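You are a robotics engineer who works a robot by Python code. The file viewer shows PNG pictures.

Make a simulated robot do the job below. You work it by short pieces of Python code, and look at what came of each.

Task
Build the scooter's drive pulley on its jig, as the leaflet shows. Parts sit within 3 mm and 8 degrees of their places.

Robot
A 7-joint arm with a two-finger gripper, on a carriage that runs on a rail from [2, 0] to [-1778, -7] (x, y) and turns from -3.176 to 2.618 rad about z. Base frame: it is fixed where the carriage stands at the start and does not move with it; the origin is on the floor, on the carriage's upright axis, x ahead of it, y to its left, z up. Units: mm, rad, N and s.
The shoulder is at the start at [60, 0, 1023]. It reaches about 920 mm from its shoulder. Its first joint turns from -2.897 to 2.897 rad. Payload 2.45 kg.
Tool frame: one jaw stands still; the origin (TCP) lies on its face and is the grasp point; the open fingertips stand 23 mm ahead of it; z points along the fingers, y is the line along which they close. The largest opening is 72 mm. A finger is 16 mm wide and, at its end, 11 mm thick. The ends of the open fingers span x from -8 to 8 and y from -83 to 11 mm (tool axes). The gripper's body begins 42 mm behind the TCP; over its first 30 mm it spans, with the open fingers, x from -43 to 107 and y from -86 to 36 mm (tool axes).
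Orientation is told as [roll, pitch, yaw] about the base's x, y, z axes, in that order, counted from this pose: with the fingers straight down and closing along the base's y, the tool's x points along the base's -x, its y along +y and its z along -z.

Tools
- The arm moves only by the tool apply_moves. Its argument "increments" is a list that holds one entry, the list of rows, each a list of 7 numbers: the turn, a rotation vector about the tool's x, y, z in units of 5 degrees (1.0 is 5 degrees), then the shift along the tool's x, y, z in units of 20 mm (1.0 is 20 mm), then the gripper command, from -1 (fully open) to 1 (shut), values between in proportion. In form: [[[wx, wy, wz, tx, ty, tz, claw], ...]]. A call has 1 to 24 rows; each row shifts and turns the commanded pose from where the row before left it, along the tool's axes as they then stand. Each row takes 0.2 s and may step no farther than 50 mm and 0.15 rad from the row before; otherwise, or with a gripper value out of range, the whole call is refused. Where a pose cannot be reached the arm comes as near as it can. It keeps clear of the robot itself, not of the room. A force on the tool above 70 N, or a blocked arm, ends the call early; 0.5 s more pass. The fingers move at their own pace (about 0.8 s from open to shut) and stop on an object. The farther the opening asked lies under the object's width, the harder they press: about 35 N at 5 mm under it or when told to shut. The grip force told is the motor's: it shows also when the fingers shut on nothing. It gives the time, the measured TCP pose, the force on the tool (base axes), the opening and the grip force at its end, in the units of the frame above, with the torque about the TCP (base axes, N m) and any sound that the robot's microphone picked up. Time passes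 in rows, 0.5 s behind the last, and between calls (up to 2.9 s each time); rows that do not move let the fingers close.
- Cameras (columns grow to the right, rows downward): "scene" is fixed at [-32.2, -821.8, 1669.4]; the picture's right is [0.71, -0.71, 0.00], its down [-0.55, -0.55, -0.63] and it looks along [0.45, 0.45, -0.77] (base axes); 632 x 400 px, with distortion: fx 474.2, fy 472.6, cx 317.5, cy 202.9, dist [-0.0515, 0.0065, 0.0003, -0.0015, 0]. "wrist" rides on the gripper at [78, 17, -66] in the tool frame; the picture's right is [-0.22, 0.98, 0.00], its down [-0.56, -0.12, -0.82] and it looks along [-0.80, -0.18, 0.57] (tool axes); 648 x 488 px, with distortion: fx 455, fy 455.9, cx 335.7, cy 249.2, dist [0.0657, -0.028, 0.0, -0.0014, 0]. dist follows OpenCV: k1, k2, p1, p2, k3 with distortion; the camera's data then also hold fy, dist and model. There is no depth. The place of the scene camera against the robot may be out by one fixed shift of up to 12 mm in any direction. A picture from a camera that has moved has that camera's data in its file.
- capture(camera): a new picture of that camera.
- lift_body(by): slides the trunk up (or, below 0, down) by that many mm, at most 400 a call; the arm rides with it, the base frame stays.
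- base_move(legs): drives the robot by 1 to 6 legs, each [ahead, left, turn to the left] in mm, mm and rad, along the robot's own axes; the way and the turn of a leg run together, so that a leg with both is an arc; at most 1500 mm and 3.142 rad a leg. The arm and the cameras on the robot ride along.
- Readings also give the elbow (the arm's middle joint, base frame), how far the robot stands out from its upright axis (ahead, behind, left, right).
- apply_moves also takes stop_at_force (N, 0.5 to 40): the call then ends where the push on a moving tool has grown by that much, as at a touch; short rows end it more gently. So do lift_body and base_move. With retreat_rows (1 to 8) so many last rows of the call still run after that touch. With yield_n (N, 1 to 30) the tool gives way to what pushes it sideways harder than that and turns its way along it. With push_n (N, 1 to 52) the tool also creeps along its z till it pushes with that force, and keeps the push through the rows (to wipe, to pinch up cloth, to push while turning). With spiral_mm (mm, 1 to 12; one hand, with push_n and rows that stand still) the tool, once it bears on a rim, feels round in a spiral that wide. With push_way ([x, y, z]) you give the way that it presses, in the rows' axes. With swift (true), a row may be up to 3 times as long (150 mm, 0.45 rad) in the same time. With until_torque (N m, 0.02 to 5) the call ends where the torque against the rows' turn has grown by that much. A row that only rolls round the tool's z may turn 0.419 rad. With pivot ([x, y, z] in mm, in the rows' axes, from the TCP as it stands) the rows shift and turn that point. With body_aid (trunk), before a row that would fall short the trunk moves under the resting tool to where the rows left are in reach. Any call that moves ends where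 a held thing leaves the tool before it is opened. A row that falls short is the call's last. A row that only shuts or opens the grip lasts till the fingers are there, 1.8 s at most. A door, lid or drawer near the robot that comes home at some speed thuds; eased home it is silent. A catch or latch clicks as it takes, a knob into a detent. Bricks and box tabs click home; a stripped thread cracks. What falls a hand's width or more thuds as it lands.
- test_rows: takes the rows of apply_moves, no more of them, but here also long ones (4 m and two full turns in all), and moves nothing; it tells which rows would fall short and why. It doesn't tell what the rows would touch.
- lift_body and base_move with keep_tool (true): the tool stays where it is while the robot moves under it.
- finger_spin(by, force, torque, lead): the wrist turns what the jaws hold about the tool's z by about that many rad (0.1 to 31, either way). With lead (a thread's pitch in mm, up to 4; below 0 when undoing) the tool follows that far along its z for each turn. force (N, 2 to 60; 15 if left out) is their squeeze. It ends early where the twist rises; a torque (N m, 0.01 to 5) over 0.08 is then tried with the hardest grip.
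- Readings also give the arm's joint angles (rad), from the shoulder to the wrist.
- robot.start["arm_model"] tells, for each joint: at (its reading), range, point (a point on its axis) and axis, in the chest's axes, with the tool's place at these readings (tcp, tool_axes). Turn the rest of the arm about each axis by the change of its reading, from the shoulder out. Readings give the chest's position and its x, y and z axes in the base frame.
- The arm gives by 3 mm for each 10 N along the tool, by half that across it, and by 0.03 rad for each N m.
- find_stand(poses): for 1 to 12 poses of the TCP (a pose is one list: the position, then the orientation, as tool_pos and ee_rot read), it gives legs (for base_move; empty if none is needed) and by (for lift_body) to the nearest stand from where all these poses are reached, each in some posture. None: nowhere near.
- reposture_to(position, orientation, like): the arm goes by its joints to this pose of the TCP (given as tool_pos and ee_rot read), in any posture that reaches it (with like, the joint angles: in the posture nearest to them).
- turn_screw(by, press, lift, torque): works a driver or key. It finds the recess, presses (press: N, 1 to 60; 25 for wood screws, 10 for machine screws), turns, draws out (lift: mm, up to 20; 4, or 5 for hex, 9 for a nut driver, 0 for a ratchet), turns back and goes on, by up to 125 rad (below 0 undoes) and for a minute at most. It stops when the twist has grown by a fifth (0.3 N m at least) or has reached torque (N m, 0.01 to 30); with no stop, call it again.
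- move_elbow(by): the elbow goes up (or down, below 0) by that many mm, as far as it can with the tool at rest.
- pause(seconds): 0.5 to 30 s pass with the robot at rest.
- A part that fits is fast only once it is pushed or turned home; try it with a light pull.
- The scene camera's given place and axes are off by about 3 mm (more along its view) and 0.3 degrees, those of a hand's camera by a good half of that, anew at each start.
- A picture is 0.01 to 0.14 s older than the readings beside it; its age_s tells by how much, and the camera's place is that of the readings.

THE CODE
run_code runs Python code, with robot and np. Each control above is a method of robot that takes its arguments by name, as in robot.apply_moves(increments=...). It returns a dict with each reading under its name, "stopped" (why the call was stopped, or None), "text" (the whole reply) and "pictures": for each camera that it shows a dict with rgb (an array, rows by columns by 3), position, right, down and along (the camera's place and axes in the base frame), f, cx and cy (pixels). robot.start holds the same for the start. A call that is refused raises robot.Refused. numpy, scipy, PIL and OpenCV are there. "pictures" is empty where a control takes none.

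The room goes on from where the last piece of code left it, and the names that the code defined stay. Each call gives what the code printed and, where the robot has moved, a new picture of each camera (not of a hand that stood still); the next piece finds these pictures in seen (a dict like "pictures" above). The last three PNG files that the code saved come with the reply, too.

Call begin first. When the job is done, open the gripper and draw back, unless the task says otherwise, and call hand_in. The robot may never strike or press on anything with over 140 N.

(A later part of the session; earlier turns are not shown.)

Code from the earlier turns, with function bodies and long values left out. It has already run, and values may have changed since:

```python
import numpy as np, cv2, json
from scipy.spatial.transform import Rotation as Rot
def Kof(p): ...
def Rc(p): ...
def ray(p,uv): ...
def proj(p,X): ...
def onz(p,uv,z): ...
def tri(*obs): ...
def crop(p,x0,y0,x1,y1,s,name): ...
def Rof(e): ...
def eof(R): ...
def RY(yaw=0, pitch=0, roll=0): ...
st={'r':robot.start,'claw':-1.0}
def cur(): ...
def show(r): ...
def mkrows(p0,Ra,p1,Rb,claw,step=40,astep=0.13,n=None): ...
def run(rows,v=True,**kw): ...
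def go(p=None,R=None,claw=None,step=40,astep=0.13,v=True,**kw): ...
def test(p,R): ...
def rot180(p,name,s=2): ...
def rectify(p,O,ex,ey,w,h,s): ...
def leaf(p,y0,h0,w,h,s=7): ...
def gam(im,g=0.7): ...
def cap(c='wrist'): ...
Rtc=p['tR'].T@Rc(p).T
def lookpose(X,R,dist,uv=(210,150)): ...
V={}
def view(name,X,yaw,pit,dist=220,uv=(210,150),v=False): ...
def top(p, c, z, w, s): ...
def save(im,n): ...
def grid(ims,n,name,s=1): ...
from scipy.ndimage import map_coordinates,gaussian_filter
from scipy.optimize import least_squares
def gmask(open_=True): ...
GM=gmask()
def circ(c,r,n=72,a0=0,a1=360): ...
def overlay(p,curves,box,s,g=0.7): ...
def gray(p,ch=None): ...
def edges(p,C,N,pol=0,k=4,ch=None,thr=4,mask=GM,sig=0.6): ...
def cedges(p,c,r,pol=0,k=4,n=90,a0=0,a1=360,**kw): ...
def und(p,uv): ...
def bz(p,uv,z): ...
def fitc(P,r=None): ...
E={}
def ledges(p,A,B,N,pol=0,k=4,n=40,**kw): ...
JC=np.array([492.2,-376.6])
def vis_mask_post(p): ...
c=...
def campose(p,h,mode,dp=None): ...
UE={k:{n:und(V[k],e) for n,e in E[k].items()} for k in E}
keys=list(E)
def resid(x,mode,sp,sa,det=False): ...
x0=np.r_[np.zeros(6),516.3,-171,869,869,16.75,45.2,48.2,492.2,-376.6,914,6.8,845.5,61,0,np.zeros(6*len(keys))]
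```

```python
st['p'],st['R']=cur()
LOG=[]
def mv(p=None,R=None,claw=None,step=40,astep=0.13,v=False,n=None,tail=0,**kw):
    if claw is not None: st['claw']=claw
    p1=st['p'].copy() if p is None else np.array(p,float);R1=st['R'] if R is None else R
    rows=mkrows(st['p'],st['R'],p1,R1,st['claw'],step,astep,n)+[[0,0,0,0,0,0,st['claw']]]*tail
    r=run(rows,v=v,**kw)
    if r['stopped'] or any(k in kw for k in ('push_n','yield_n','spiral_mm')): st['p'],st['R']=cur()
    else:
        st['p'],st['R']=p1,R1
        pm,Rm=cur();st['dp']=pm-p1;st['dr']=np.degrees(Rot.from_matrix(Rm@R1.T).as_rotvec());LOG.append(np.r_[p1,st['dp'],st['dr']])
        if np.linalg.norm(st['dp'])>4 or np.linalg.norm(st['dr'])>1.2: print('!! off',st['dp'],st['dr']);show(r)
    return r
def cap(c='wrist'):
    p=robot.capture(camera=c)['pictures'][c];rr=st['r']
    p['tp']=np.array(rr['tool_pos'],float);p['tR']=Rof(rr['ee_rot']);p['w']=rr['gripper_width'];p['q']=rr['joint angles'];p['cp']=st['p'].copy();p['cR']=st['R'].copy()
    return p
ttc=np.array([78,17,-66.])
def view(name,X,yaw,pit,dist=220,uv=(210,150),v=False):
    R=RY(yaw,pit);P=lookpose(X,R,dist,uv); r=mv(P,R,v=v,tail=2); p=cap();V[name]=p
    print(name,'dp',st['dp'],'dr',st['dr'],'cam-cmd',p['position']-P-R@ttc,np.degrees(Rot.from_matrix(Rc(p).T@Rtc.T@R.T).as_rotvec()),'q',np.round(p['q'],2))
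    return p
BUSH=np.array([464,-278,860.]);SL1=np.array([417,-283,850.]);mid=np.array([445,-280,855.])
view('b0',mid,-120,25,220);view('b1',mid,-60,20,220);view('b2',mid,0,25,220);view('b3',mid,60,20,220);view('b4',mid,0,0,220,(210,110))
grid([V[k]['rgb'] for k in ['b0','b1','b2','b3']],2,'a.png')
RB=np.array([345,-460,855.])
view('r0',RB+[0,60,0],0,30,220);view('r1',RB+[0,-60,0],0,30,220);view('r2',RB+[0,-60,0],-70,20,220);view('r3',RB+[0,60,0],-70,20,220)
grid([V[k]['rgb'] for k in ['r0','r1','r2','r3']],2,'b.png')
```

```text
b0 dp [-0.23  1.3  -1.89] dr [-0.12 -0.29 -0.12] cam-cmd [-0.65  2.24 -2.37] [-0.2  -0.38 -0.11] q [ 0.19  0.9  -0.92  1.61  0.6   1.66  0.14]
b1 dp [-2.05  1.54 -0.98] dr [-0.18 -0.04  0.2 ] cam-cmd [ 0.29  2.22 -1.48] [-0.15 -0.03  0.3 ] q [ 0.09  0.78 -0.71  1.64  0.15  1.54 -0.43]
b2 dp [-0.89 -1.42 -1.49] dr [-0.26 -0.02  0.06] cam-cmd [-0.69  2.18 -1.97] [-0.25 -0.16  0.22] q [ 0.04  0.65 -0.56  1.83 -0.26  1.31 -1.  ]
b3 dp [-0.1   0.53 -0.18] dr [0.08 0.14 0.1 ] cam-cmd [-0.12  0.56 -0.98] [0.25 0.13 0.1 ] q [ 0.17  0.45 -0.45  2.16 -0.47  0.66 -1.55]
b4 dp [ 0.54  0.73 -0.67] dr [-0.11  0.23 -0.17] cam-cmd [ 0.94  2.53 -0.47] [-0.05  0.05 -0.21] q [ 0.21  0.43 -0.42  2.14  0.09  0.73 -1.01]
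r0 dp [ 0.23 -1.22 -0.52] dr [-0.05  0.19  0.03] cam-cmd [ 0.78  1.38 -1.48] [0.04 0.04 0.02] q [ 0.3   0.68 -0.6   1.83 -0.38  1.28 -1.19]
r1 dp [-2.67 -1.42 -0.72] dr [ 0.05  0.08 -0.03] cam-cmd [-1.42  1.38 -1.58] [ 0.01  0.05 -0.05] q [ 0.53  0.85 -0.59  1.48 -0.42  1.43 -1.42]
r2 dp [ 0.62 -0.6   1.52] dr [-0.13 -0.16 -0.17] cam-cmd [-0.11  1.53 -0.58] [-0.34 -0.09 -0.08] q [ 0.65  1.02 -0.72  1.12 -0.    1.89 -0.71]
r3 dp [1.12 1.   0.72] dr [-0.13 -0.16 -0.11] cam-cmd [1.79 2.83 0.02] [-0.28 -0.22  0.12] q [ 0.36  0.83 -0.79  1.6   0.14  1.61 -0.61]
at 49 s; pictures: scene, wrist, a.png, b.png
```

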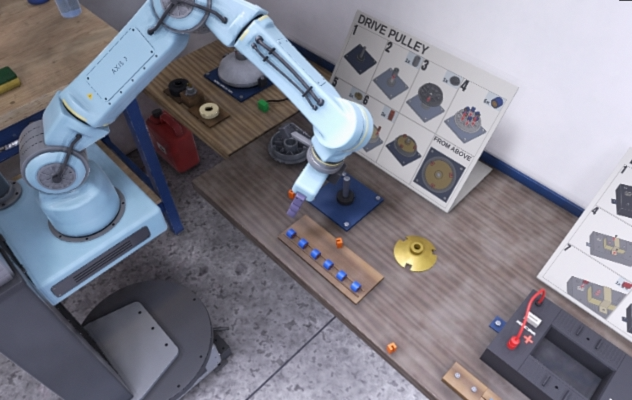

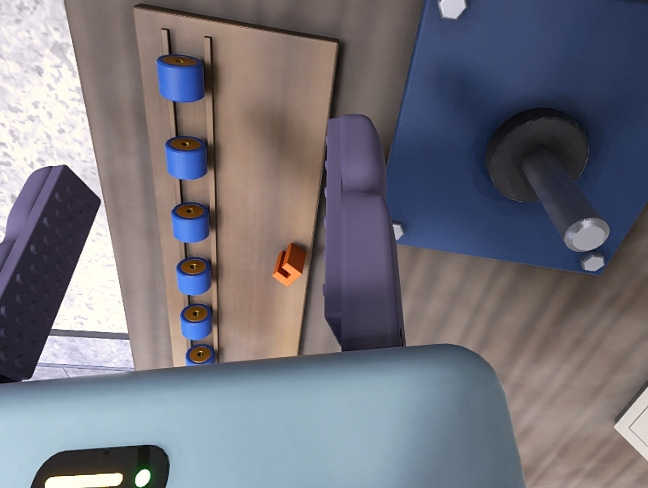

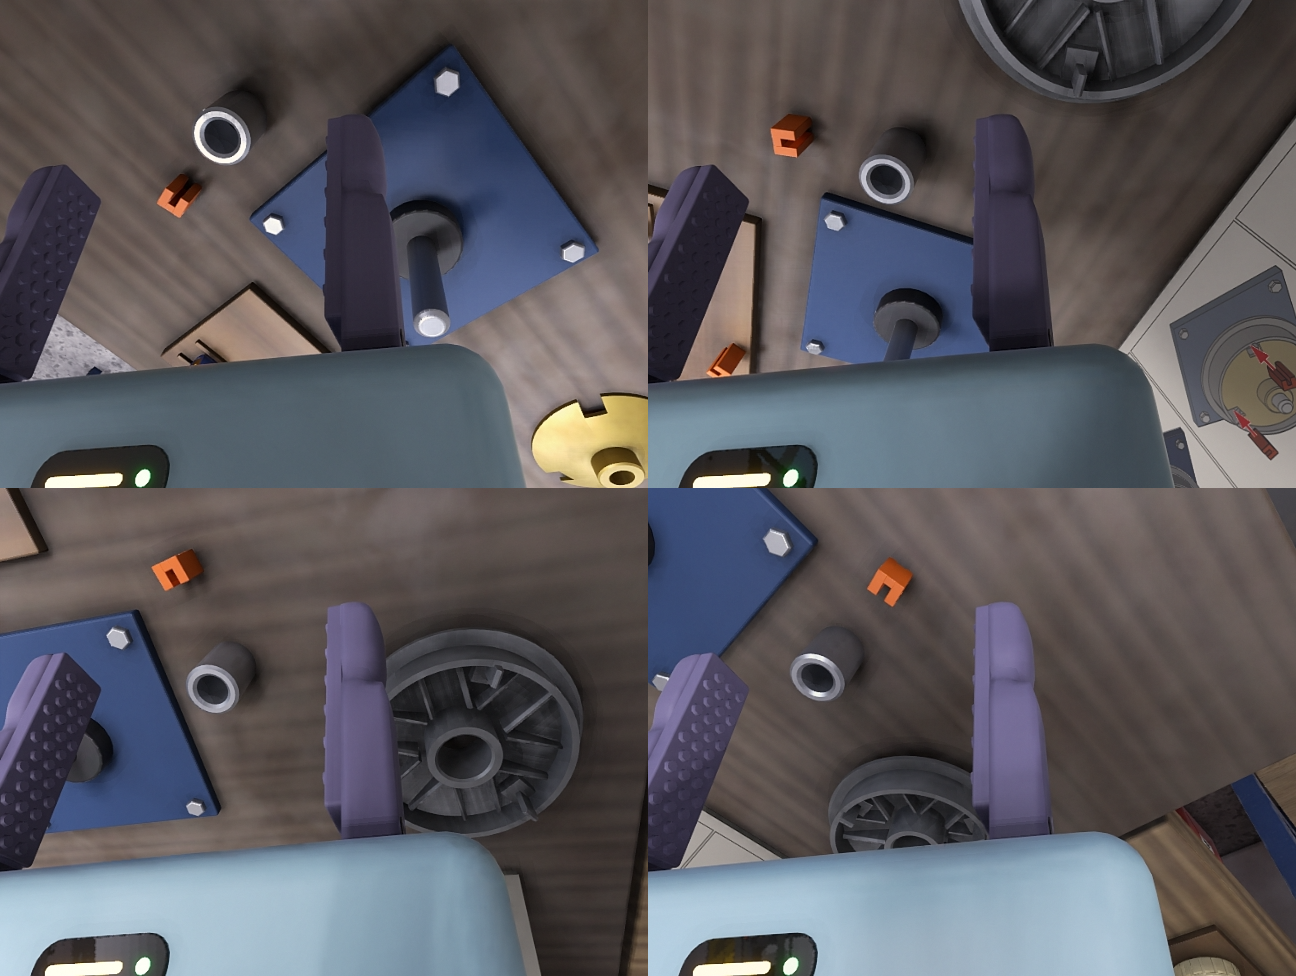

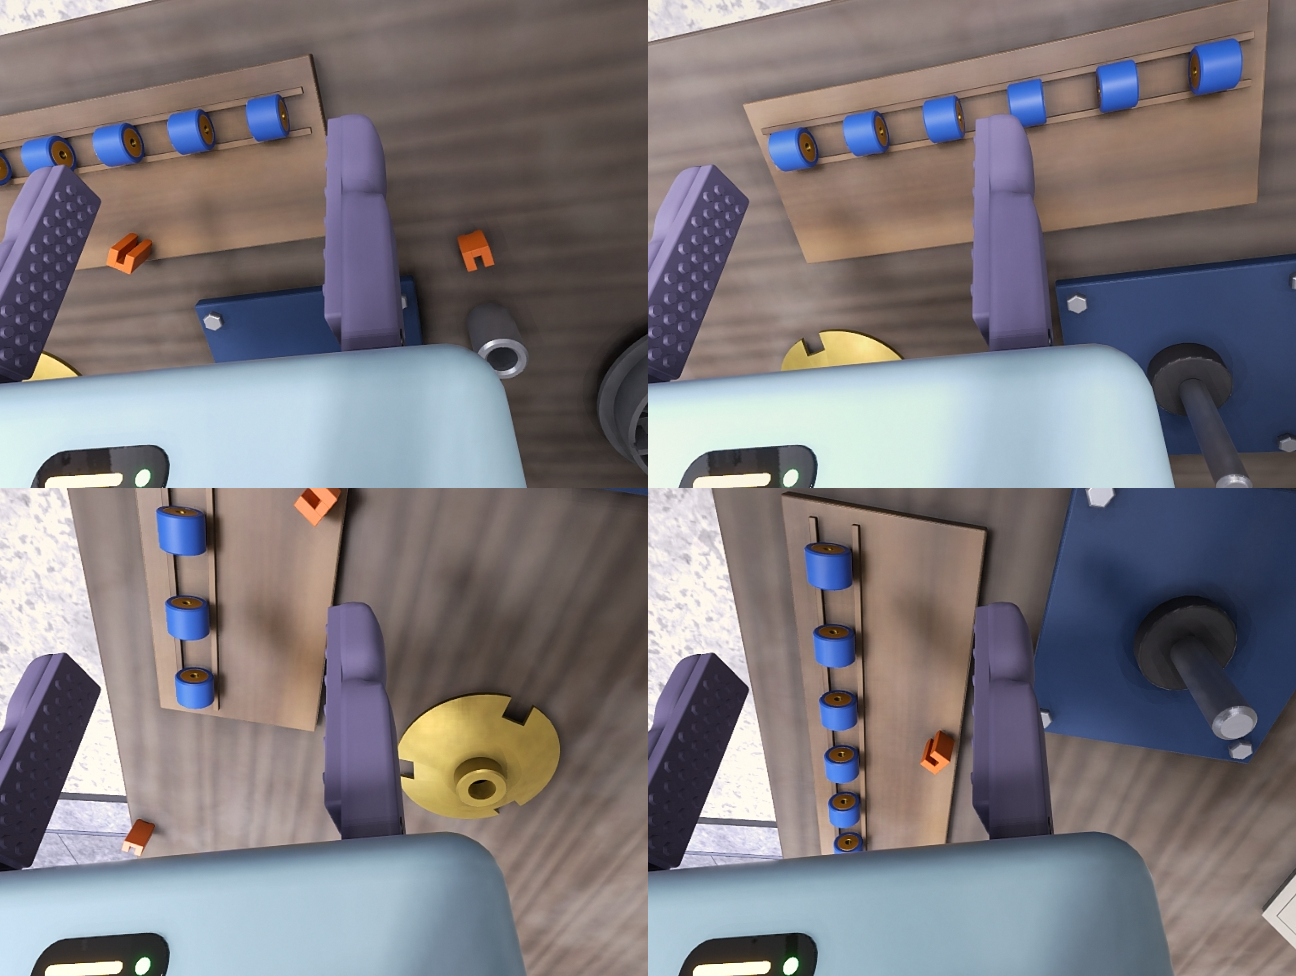

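```python
def clawof(w): return float(np.clip(1-2*w/72,-1,1))
def grip(w,n=3,v=False):
    st['claw']=clawof(w);r=run([[0,0,0,0,0,0,st['claw']]]*n,v=v);return r
mv([380,-420,1000],RY(0,0))
FG={}
for w in [72,50,30,15]:
    r=grip(w);FG[w]=cap();print(w,r['gripper_width'])
def toolcam(p,h=np.zeros(6)):
    q=dict(p);Rw=Rtc@Rot.from_rotvec(np.radians(h[3:6])).as_matrix();q['position']=ttc+Rtc@h[:3];q['right'],q['down'],q['along']=Rw.T;return q
def seg(a,b,n=25): return np.linspace(a,b,n)
def padlines(y): return np.vstack([seg([8,y,23],[8,y,-20]),seg([-8,y,23],[-8,y,-20]),seg([8,y,23],[-8,y,23],12)])
ims=[overlay(toolcam(FG[w]),[padlines(0),padlines(-w)],(0,90,410,370),2) for w in FG]
grid(ims,2,'a.png')
save(overlay(toolcam(FG[30]),[padlines(0),padlines(-30)],(140,90,410,270),6),'b.png')
print(Rtc.T.round(4).tolist())
```

```text
72 72.0
50 49.9
30 30.3
15 14.8
[[-0.2181, 0.9759, 0.0012], [-0.5611, -0.1244, -0.8184], [-0.7985, -0.1792, 0.5746]]
at 56 s; pictures: scene, wrist, a.png, b.png
```

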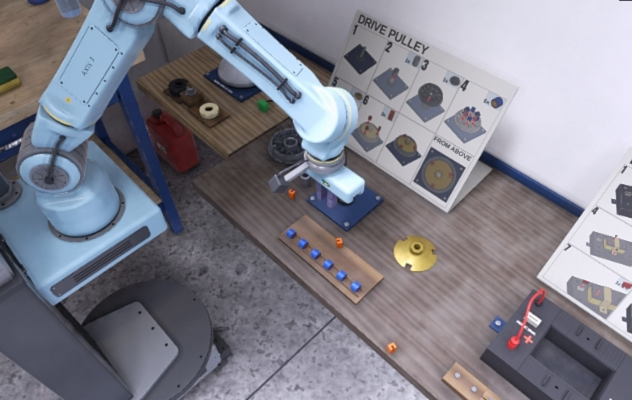

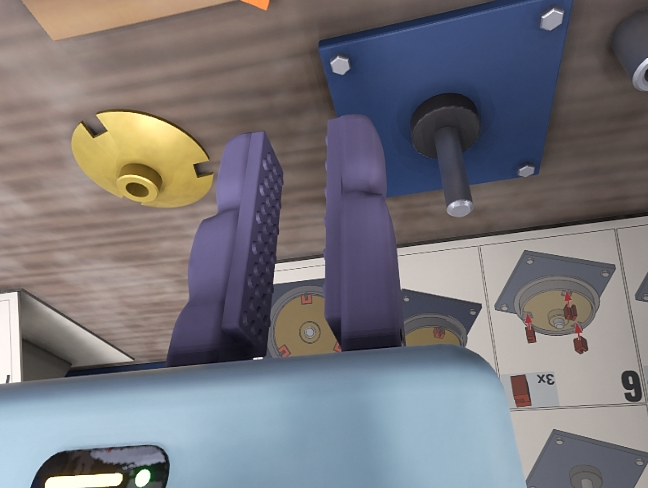

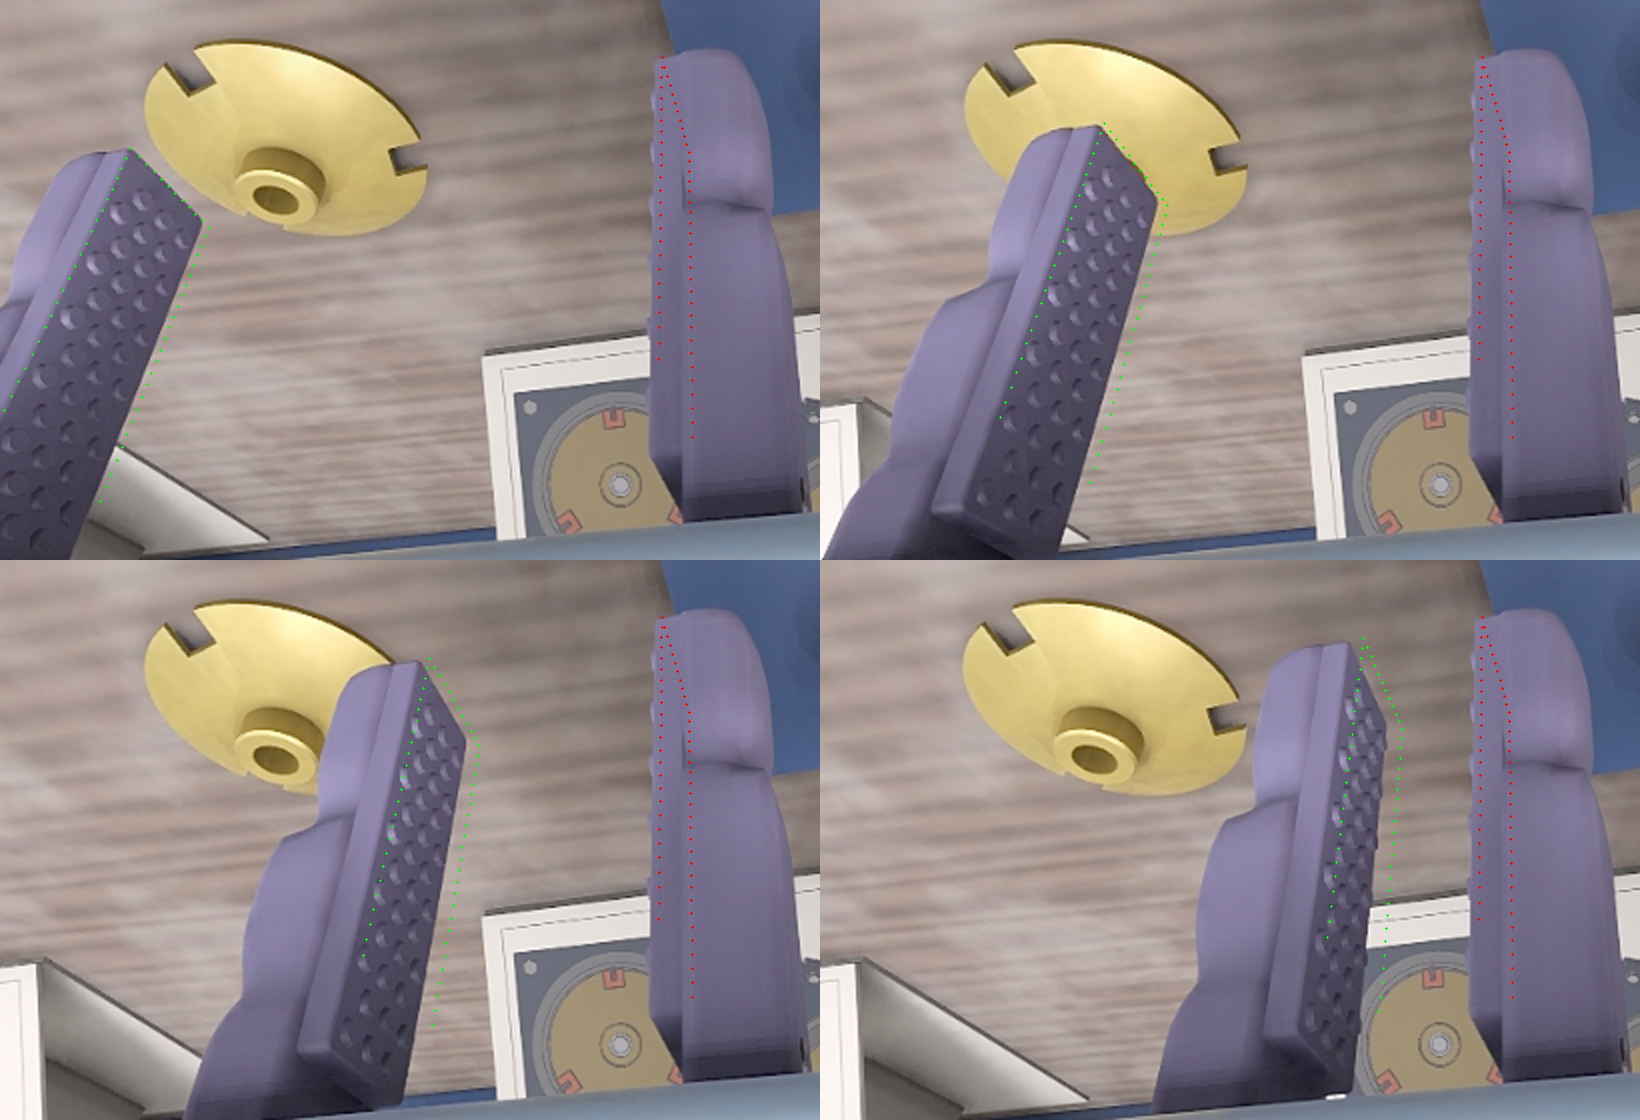

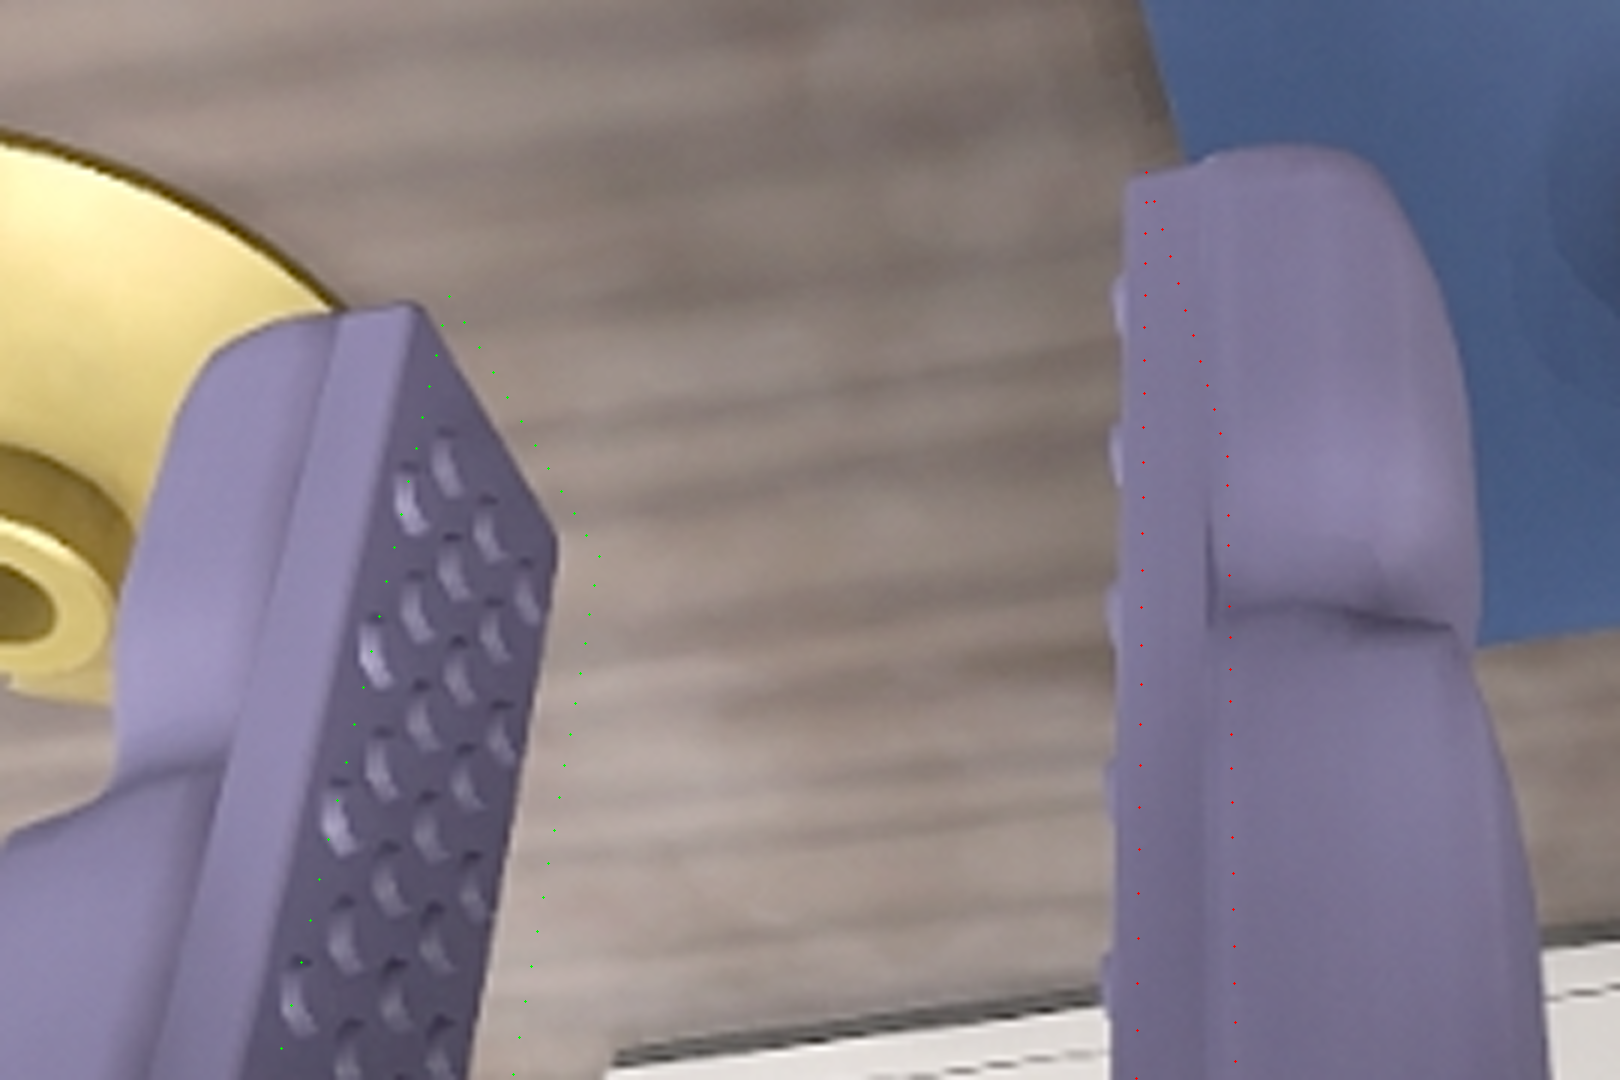

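```python
FE=[]
h0=np.array([1.2,0,1.0,0,0,0])
for w in FG:
    p=toolcam(FG[w],h0)
    for nm,A,B,N in [('far',[-8,-w-.4,20],[-8,-w-.4,-15],[-1,0,0]),('tip',[6.5,-w-.4,23],[-6.5,-w-.4,23],[0,0,1]),('fix',[8,.4,21],[8,.4,-20],[0,-1,0]),('tipy',[8,-w-1.2,23],[8,-w-3,23],[0,0,1]),('fixtip',[8,1.1,23],[8,2.9,23],[0,0,1])]:
        if w==15 and nm in('far',):continue
        e=ledges(p,A,B,N,-1,5,n=40 if nm in('far','fix') else (20 if nm=='tip' else 6),ch=[-0.6,-0.6,1.0],mask=None,thr=2)
        if len(e): FE.append((w,nm,und(p,e),e))
def fres(x,det=False):
    t=x[:3];Rw=Rtc@Rot.from_rotvec(np.radians(x[3:6])).as_matrix();b,hw,tz=x[6:9];out=[]
    for w,nm,u,e in FE:
        A,D={'far':([-hw,-w-b,0],[0,0,1]),'tip':([0,-w-b,tz],[1,0,0]),'fix':([hw,b,0],[0,0,1]),'tipy':([hw,0,tz],[0,1,0]),'fixtip':([hw,0,tz],[0,1,0])}[nm]
        n=np.cross(np.array(A)-t,D);n/=np.linalg.norm(n);d=u@Rw.T;r=(d@n)/np.linalg.norm(d,axis=1)*455
        out.append(r/0.4)
        if det: print(w,nm,len(r),np.median(r).round(2),r.std().round(2))
    out+=[(t-ttc)/2.5,x[3:6]/0.2,[(hw-7.9)/0.1,(tz-22.9)/0.15,(b-0.4)/0.4]]
    return np.concatenate(out)
o=least_squares(fres,np.r_[ttc,0,0,0,.4,8,23],loss='soft_l1');print(o.x,np.sqrt(np.diag(np.linalg.inv(o.jac.T@o.jac))));fres(o.x,True);print('h in cam axes',Rtc.T@(o.x[:3]-ttc))
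hf=np.r_[Rtc.T@(o.x[:3]-ttc),o.x[3:6]]
ims=[overlay(toolcam(FG[w],hf),[padlines(o.x[6]),padlines(-w-o.x[6])],(0,90,410,370),2) for w in FG]
grid(ims,2,'a.png')
```

```text
[ 80.4   19.23 -68.89  -0.21   0.06  -0.02   0.74   7.7   22.91] [0.16 0.11 0.34 0.13 0.06 0.03 0.02 0.03 0.15]
72 far 40 0.02 0.08
72 tip 1 -1.07 0.0
72 fix 40 0.01 0.8
72 tipy 6 -0.22 0.25
72 fixtip 5 0.17 0.19
50 far 40 -0.02 0.12
50 tip 16 0.01 0.23
50 fix 40 0.15 0.83
50 tipy 6 0.18 0.16
50 fixtip 5 -0.08 0.18
30 far 40 -0.02 0.12
30 tip 20 -0.03 0.09
30 fix 40 0.1 0.83
30 tipy 6 0.05 0.15
30 fixtip 5 -0.06 0.18
15 tip 20 0.06 0.09
15 fix 40 0.1 0.83
15 tipy 6 -0.04 0.16
15 fixtip 5 0.15 0.19
h in cam axes [ 1.65  0.74 -3.97]
at 56 s; pictures: a.png
```

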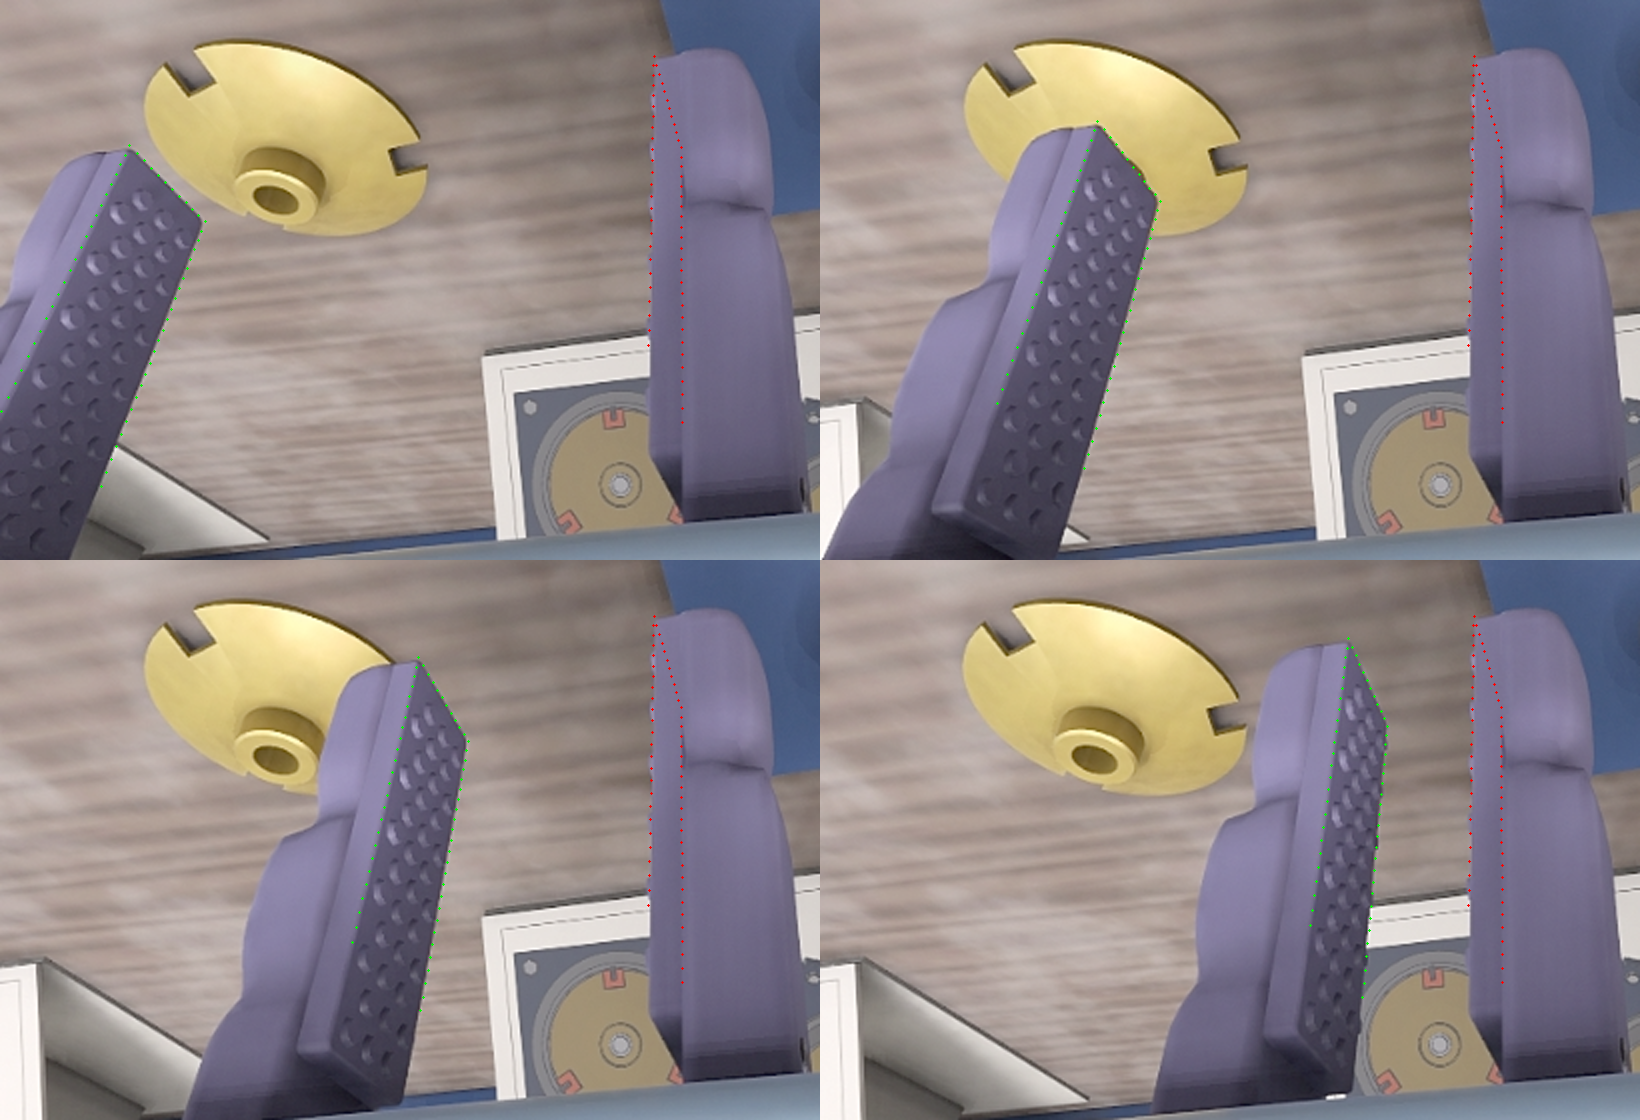

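```python
H=np.array([1.3,0.8,-4.0,-0.17,0.03,-0.03])
def cor(p,h=None):
    q=dict(p);o,Rw=campose(p,H if h is None else h,0);q['position']=o;q['right'],q['down'],q['along']=Rw.T;return q
V['f0']=FG[15]
X,e=tri(*[(cor(V[k]),u) for k,u in [('b0',(222,137)),('b1',(239,178)),('b2',(214,200)),('b3',(170,189))]]);print(X,e)
BT=X
for k in ['b0','b1','b2','b3','b4','r0','j1','p1']:
    p=cor(V[k]);c=BT.copy()
    e=cedges(p,c,11.3,-1,4)
    if len(e)<20: continue
    x,m=fitc(bz(p,e,BT[2]));c[:2]=x[:2];e=cedges(p,c,x[2],-1,2);x,m=fitc(bz(p,e,BT[2]));e2=cedges(p,c,7.8,1,3);x2,m2=fitc(bz(p,e2,BT[2]));print(k,len(e),x,round(m,2),x2,round(m2,2))
    E.setdefault(k,{})['bo']=e
ims=[]
for k in ['b0','b1','b2','b3']:
    p=cor(V[k]);u=proj(p,BT)[0].astype(int);ims.append(overlay(p,[circ(BT,11.5),circ(BT,7.5),circ([BT[0],BT[1],840],11.5)],(u[0]-45,u[1]-65,u[0]+55,u[1]+35),7))
grid(ims,2,'a.png')
```

```text
[ 464.08 -278.19  870.32] [1.26, 0.78, 1.58, 0.13]
b0 79 [ 463.23 -278.47   11.71] 0.18 [ 462.99 -279.03    7.78] 0.25
b1 82 [ 464.22 -279.58   11.82] 0.15 [ 463.99 -279.58    7.64] 0.26
b2 86 [ 464.51 -277.53   11.77] 0.12 [ 464.34 -278.02    7.6 ] 0.17
b3 82 [ 464.64 -278.4    11.9 ] 0.11 [ 464.74 -278.53    7.31] 0.12
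b4 73 [ 465.53 -279.42   11.75] 0.2 [ 465.91 -279.58    7.24] 0.14
r0 54 [ 464.62 -276.74   11.  ] 0.17 [ 465.69 -276.97    7.38] 0.06
j1 67 [ 464.63 -278.98   11.34] 0.17 [ 464.68 -279.21    7.83] 0.18
p1 74 [ 462.22 -280.68   12.  ] 0.11 [ 462.19 -280.83    7.23] 0.26
at 56 s; pictures: a.png
```

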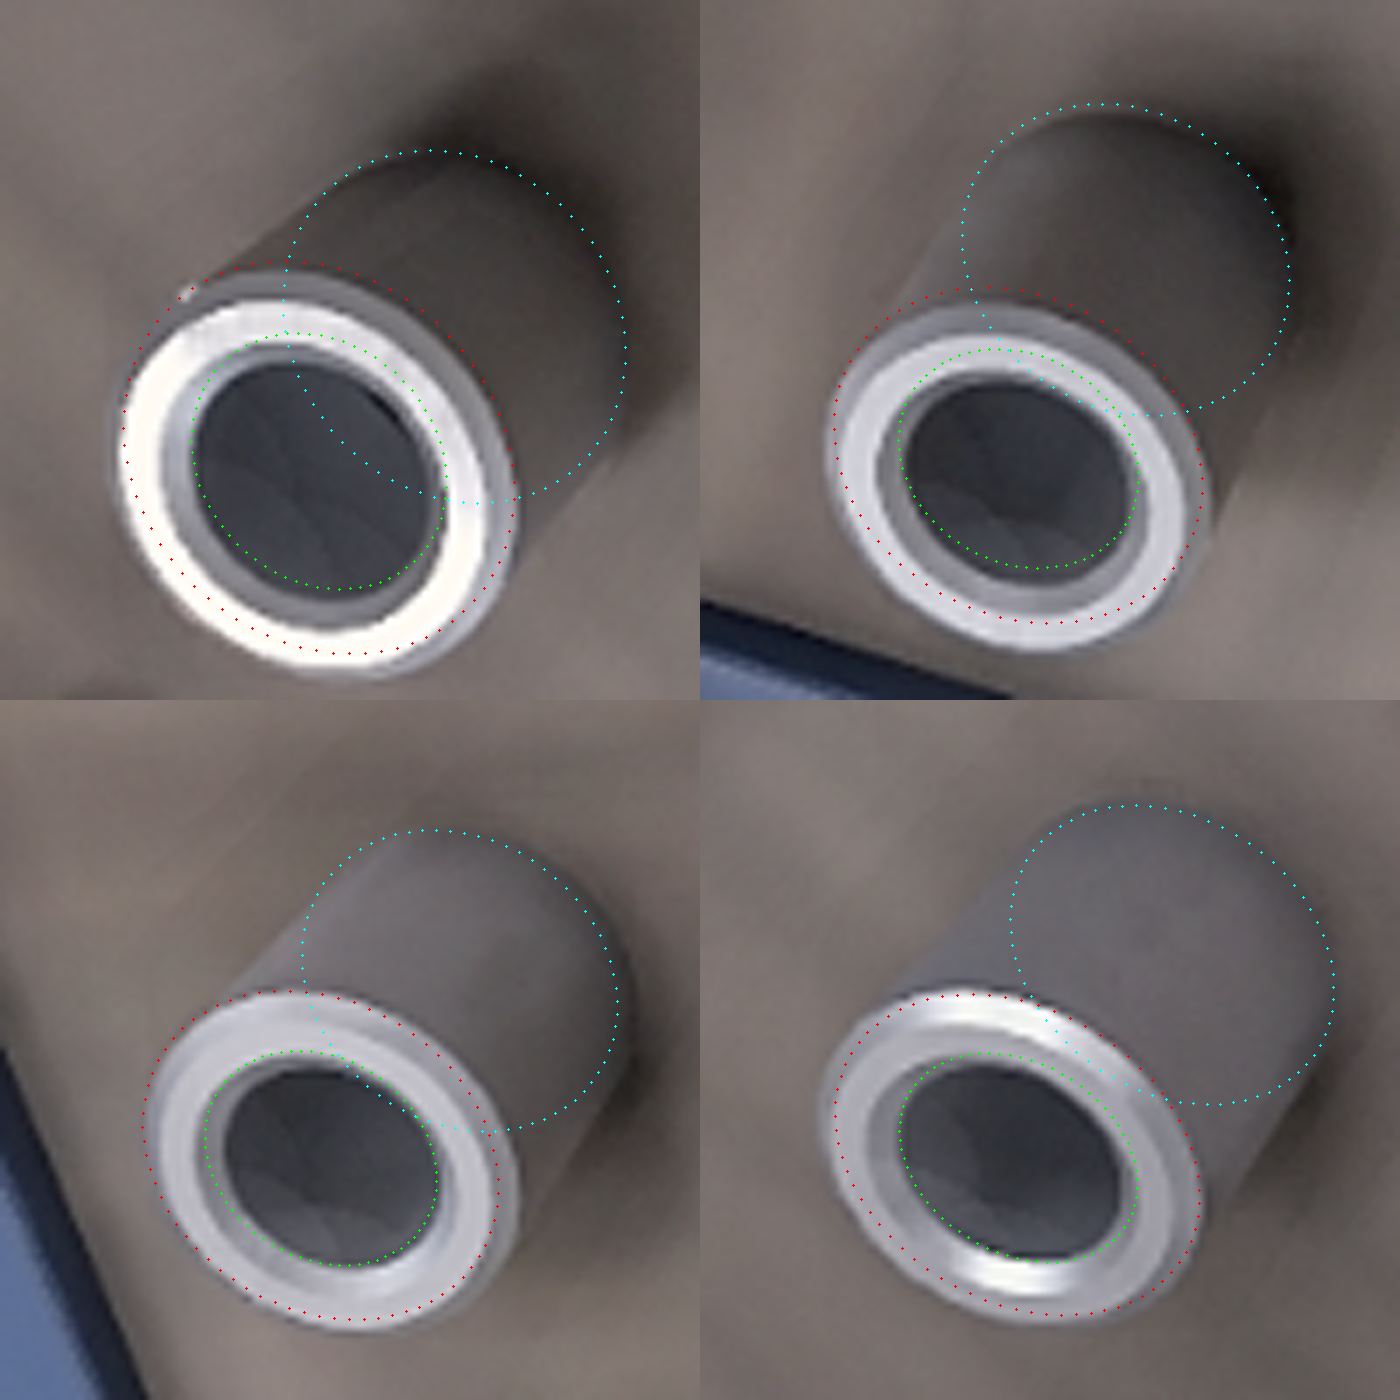

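```python
JC=np.array([492.3,-376.8]);PC=np.array([516.6,-171.0])
def occl(p,cyls,base=GM):
    m=base.copy()
    for c,r,z0,z1 in cyls:
        pts=np.vstack([proj(p,circ([c[0],c[1],z0],r)),proj(p,circ([c[0],c[1],z1],r))])
        if abs(pts).max()<3000: cv2.fillConvexPoly(m,cv2.convexHull(pts.astype('i4')),1)
    return m
def infront(p,X): 
    c=Rc(p)@(np.array(X)-p['position']);return c[2]>20 and abs(c[0]/c[2])<0.9 and abs(c[1]/c[2])<0.7
for k in ['b0','b1','b2','b3','b4','r0','r1','r3','j0','j1','j2','j3','p1','p2','p1b']:
    p=cor(V[k]);E.setdefault(k,{});msk=occl(p,[(JC,10,850,918),(BT,14,840,874)])
    for nm,N in [('x+',(1,0)),('x-',(-1,0)),('y+',(0,1)),('y-',(0,-1))]:
        E[k].pop(nm,None)
        N=np.array(N,float);T=np.array([-N[1],N[0]]);mid=JC+N*61.5
        if (p['position'][:2]-mid)@N>-3 or not infront(p,[*mid,847]): continue
        e=ledges(p,[*(mid-T*55),847.5],[*(mid+T*55),847.5],[*N,0],1,5,ch=[1,0,-1],mask=msk,thr=6)
        if len(e)>8:
            P=bz(p,e,847.5);d=(P[:,:2]-JC)@N;ok=abs(d-np.median(d))<0.7;E[k][nm]=e[ok]
    if k[0] in 'br' and infront(p,[*JC,916]):
        c=np.array([*JC,916]);e=cedges(p,c,6.6,-1,4)
        if len(e)>60:
            x,m=fitc(bz(p,e,916));c[:2]=x[:2];E[k]['pt']=cedges(p,c,6.6,-1,2)
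    if k[0]!='p' and infront(p,[*PC,871]):
        c=np.array([*PC,871.3])
        for nm,r,pol in [('ho',16.9,-1),('ri',45.6,1),('ro',48.7,-1)]:
            e=cedges(p,c,r,pol,3,n=120)
            if len(e)>25:E[k][nm]=e
    print(k,{n:len(e) for n,e in E[k].items()})
for k in ['r0','j1','p1']:E[k].pop('bo',None)
UE={k:{n:und(V[k],e) for n,e in E[k].items()} for k in E};keys=list(E)
def resid(x,sp,sa,det=False):
    h=x[:6];px,py,pz,bx,rho,rri,rro,jx,jy,jz,jr,plz,hw,ang,by,bzz,br=x[6:23];out=[];D=x[23:].reshape(-1,6)
    for i,k in enumerate(keys):
        o,Rw=campose(V[k],h,0,D[i])
        for n,u in UE[k].items():
            if n=='hi':continue
            d=u@Rw.T;z={'ho':pz,'ri':pz,'ro':pz,'pt':jz,'bo':bzz}.get(n,plz);P=o+d*((z-o[2])/d[:,2])[:,None];sg=0.3
            if n in('ho','ri','ro'): r=np.hypot(P[:,0]-px,P[:,1]-py)-{'ho':rho,'ri':rri,'ro':rro}[n]
            elif n=='pt': r=np.hypot(P[:,0]-jx,P[:,1]-jy)-jr;sg=0.6
            elif n=='bo': r=np.hypot(P[:,0]-bx,P[:,1]-by)-br;sg=0.8
            else:
                a=np.radians({'x+':0,'y+':90,'x-':180,'y-':270}[n]+ang);r=(P[:,:2]-[jx,jy])@[np.cos(a),np.sin(a)]-hw
            out.append(r/sg)
    if det: return np.concatenate(out)
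    out+= [D[:,:3].ravel()/sp,D[:,3:].ravel()/sa,(h[:3]-hf[:3])/0.6,h[3:]/0.2]
    return np.concatenate(out)
x0=np.r_[H,516.6,-171,871,464.3,16.9,45.6,48.7,492.2,-376.6,916,6.6,847.5,61.5,0,-278.5,871,11.8,np.zeros(6*len(keys))]
o=least_squares(resid,x0,args=(0.6,0.08),loss='soft_l1');print(o.cost,o.x[:6],o.x[6:23]);D=o.x[23:].reshape(-1,6);H=o.x[:6].copy()
for i,k in enumerate(keys):
    p=V[k];oc,Rw=campose(p,H,0,D[i]);Rt=Rw@(Rtc@Rot.from_rotvec(np.radians(H[3:])).as_matrix()).T;tcp=oc-Rt@(ttc+Rtc@H[:3])
    print(k,D[i],'vis-read',tcp-p['tp'],'vis-cmd',tcp-p['cp'] if 'cp' in p else '')
```

```text
b0 {'bo': 79, 'x+': 40, 'x-': 18, 'y-': 26, 'pt': 81}
b1 {'bo': 82, 'x-': 40, 'ri': 43, 'ro': 45}
b2 {'bo': 86, 'x+': 38, 'ho': 87, 'ri': 51, 'ro': 50}
b3 {'bo': 82, 'ho': 33, 'ri': 32, 'ro': 35}
b4 {'bo': 73, 'x+': 36, 'ho': 118, 'ri': 84, 'ro': 85}
r0 {'bo': 54, 'y-': 11}
r1 {'x+': 12, 'y-': 10}
r3 {'x+': 13, 'y-': 36, 'pt': 90}
j0 {'pt': 90, 'x+': 40, 'y+': 26, 'y-': 22}
j1 {'pt': 83, 'bo': 67, 'x+': 35, 'y-': 40, 'ho': 70, 'ri': 56, 'ro': 55}
j2 {'pt': 84, 'x-': 33, 'y-': 40}
j3 {'pt': 73, 'x-': 40, 'y+': 26, 'y-': 29}
p1 {'ho': 120, 'hi': 119, 'ri': 111, 'ro': 116, 'bo': 74}
p2 {'ho': 115, 'hi': 105, 'ri': 115, 'ro': 119, 'y-': 25}
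p1b {'ho': 120, 'hi': 105, 'ri': 116, 'ro': 119, 'x+': 40, 'y-': 17}
288.40710621376047 [ 1.12  0.62 -3.91 -0.16 -0.03 -0.08] [ 516.63 -171.2   870.28  463.82   16.99   45.81   48.88  492.33 -376.53
  916.15    6.56  847.91   61.44    0.32 -278.26  872.18   11.61]
p0 [-0.1  -0.86 -0.06 -0.04  0.   -0.  ] vis-read [-0.28  1.47 -0.93] vis-cmd 
p1 [ 0.29 -0.15 -0.25  0.02 -0.02  0.01] vis-read [ 1.05  1.25 -0.5 ] vis-cmd 
p2 [ 0.39  0.04 -0.14  0.05 -0.01  0.03] vis-read [ 0.68  1.38 -0.56] vis-cmd 
p1b [ 0.09  0.6  -0.57  0.03 -0.03 -0.02] vis-read [1.02 1.11 0.33] vis-cmd 
p3 [-0.54 -0.27  0.55 -0.03  0.03 -0.01] vis-read [-0.56  2.18  0.06] vis-cmd 
j0 [-0.1   0.11  0.26 -0.01 -0.1  -0.04] vis-read [ 0.72  0.93 -2.13] vis-cmd 
j1 [-0.45  0.63  0.4  -0.   -0.01  0.06] vis-read [ 1.41  1.88 -0.75] vis-cmd 
j2 [-0.14 -0.85 -0.07  0.07 -0.04  0.05] vis-read [0.99 1.7  0.18] vis-cmd 
j3 [-0.63  0.43  0.11  0.02 -0.12 -0.04] vis-read [-0.46  1.76 -1.62] vis-cmd 
b0 [-0.1  -0.12 -0.38 -0.01  0.02  0.03] vis-read [ 0.03  0.52 -0.99] vis-cmd [-0.2   1.83 -2.88]
b1 [-0.15  0.25  0.02 -0.01  0.03  0.  ] vis-read [ 2.45  0.73 -0.33] vis-cmd [ 0.4   2.27 -1.31]
b2 [ 0.18 -0.84  0.43 -0.03 -0.01 -0.04] vis-read [0.71 2.44 0.16] vis-cmd [-0.18  1.02 -1.33]
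b3 [ 0.28  0.55  0.04  0.05 -0.02  0.  ] vis-read [ 0.03  1.12 -0.65] vis-cmd [-0.08  1.65 -0.83]
b4 [ 0.52  0.13 -0.29  0.02 -0.02  0.02] vis-read [ 0.84  1.63 -0.11] vis-cmd [ 1.38  2.36 -0.78]
r0 [ 0.   -0.55  0.27 -0.04 -0.01 -0.01] vis-read [ 0.51  2.05 -0.7 ] vis-cmd [ 0.74  0.83 -1.22]
r1 [ 0.11  0.06  0.12  0.01 -0.02  0.  ] vis-read [ 1.3   2.85 -0.75] vis-cmd [-1.37  1.43 -1.47]
r3 [ 0.16  0.23 -0.49 -0.05 -0.02 -0.  ] vis-read [ 1.31  1.53 -0.86] vis-cmd [ 2.43  2.54 -0.14]
at 56 s; pictures: none, as the robot has not moved
```

```python
JC=np.array([492.33,-376.53]);PC=np.array([516.63,-171.2]);BT=np.array([463.82,-278.26,872.2])
ROFF=np.array([0.7,1.5,-0.6])
st['p']=st['p']+[0.4,1.7,-1.2]
def cur(): r=st['r']; return np.array(r['tool_pos'],float)+ROFF,Rof(r['ee_rot'])
RTC=Rtc@Rot.from_rotvec(np.radians(H[3:])).as_matrix();TTC=ttc+Rtc@H[:3];print(TTC)
def tcam(p):
    q=dict(p);q['position']=TTC;q['right'],q['down'],q['along']=RTC.T;return q
def toolof(q):
    Rt=Rc(q).T@RTC.T;return q['position']-Rt@TTC,Rt
def setpose(p,pt,Rt):
    q=dict(p);q['position']=pt+Rt@TTC;q['right'],q['down'],q['along']=(Rt@RTC).T;return q
def shot(name=None):
    p=cap();q=cor(p);pt,Rt=toolof(q)
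    # blend camera data and tool reading
    pt=0.55*pt+0.45*(p['tp']+ROFF);Rt=Rot.from_rotvec(0.4*Rot.from_matrix(p['tR']@Rt.T).as_rotvec()).as_matrix()@Rt
    q=setpose(p,pt,Rt)
    if name:V[name]=q
    return q
def fmask(w,extra=3):
    m=np.zeros((488,648),'u1');t=tcam(V['b0'])
    cv2.fillPoly(m,[np.array([[0,378],[320,347],[320,113],[365,108],[390,150],[410,338],[480,345],[510,390],[530,488],[0,488]])],1)
    pts=[[x,y,z] for x in(-8,8) for y,z in((-w,23),(-w-11,23),(-w,-42),(-w-22,-42))]
    cv2.fillConvexPoly(m,cv2.convexHull(proj(t,pts).astype('i4')),1)
    return cv2.dilate(m,np.ones((2*extra+1,2*extra+1),'u1'))
def Rz(a): a=np.radians(a);return np.array([[np.cos(a),-np.sin(a),0],[np.sin(a),np.cos(a),0],[0,0,1]])
R=RY(0)
grip(38)
mv(BT+[0,12.8,70],R,tail=2)
mv(BT+[0,12.8,36],R,tail=2,v=True)
p=shot('g0');print(toolof(p)[0],st['p'])
def findc(p,c,r,pol=-1,k=4,mask=None,fixr=False,**kw):
    c=np.array(c,float)
    if mask is None: mask=fmask(p['w'])
    for kk in (k,2.5,2):
        e=cedges(p,c,r,pol,kk,mask=mask,**kw);x,m=fitc(bz(p,e,c[2]),r if fixr else None);c[:2]=x[:2]
        if not fixr:r=x[2]
    return c,r,m,len(e)
c,r,m,n=findc(p,BT,11.7,k=6);print(c,r,m,n);pt,Rt=toolof(p);print('in tool',Rt.T@(c-pt))
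save(overlay(p,[circ(c,r),circ([c[0],c[1],840.5],r)],(130,0,400,220),5),'a.png')
```

```text
[ 80.53  18.71 -68.76]
t 59.0 pos [463.5, -266.8, 910.7] rot [-0.1  0.1  0.1] F [-0.7, -0.2, -0.6] M [0.01, -0.01, -0.03] w 38.2 g 0.1 stop None q [ 0.25  0.66 -0.46  1.91  0.25  0.78 -1.19]
   >> mean force: [0.69, -0.16, -0.85]
   >> joints allow a turn about the tool's z of: [5.934, -2.967]
[ 464.08 -265.93  909.18] [ 463.82 -265.46  908.2 ]
[ 463.97 -279.16  872.2 ] 11.946342802855458 0.03464672839164695 72
in tool [  0.11 -13.2   36.99]
at 59 s; pictures: scene, wrist, a.png
```

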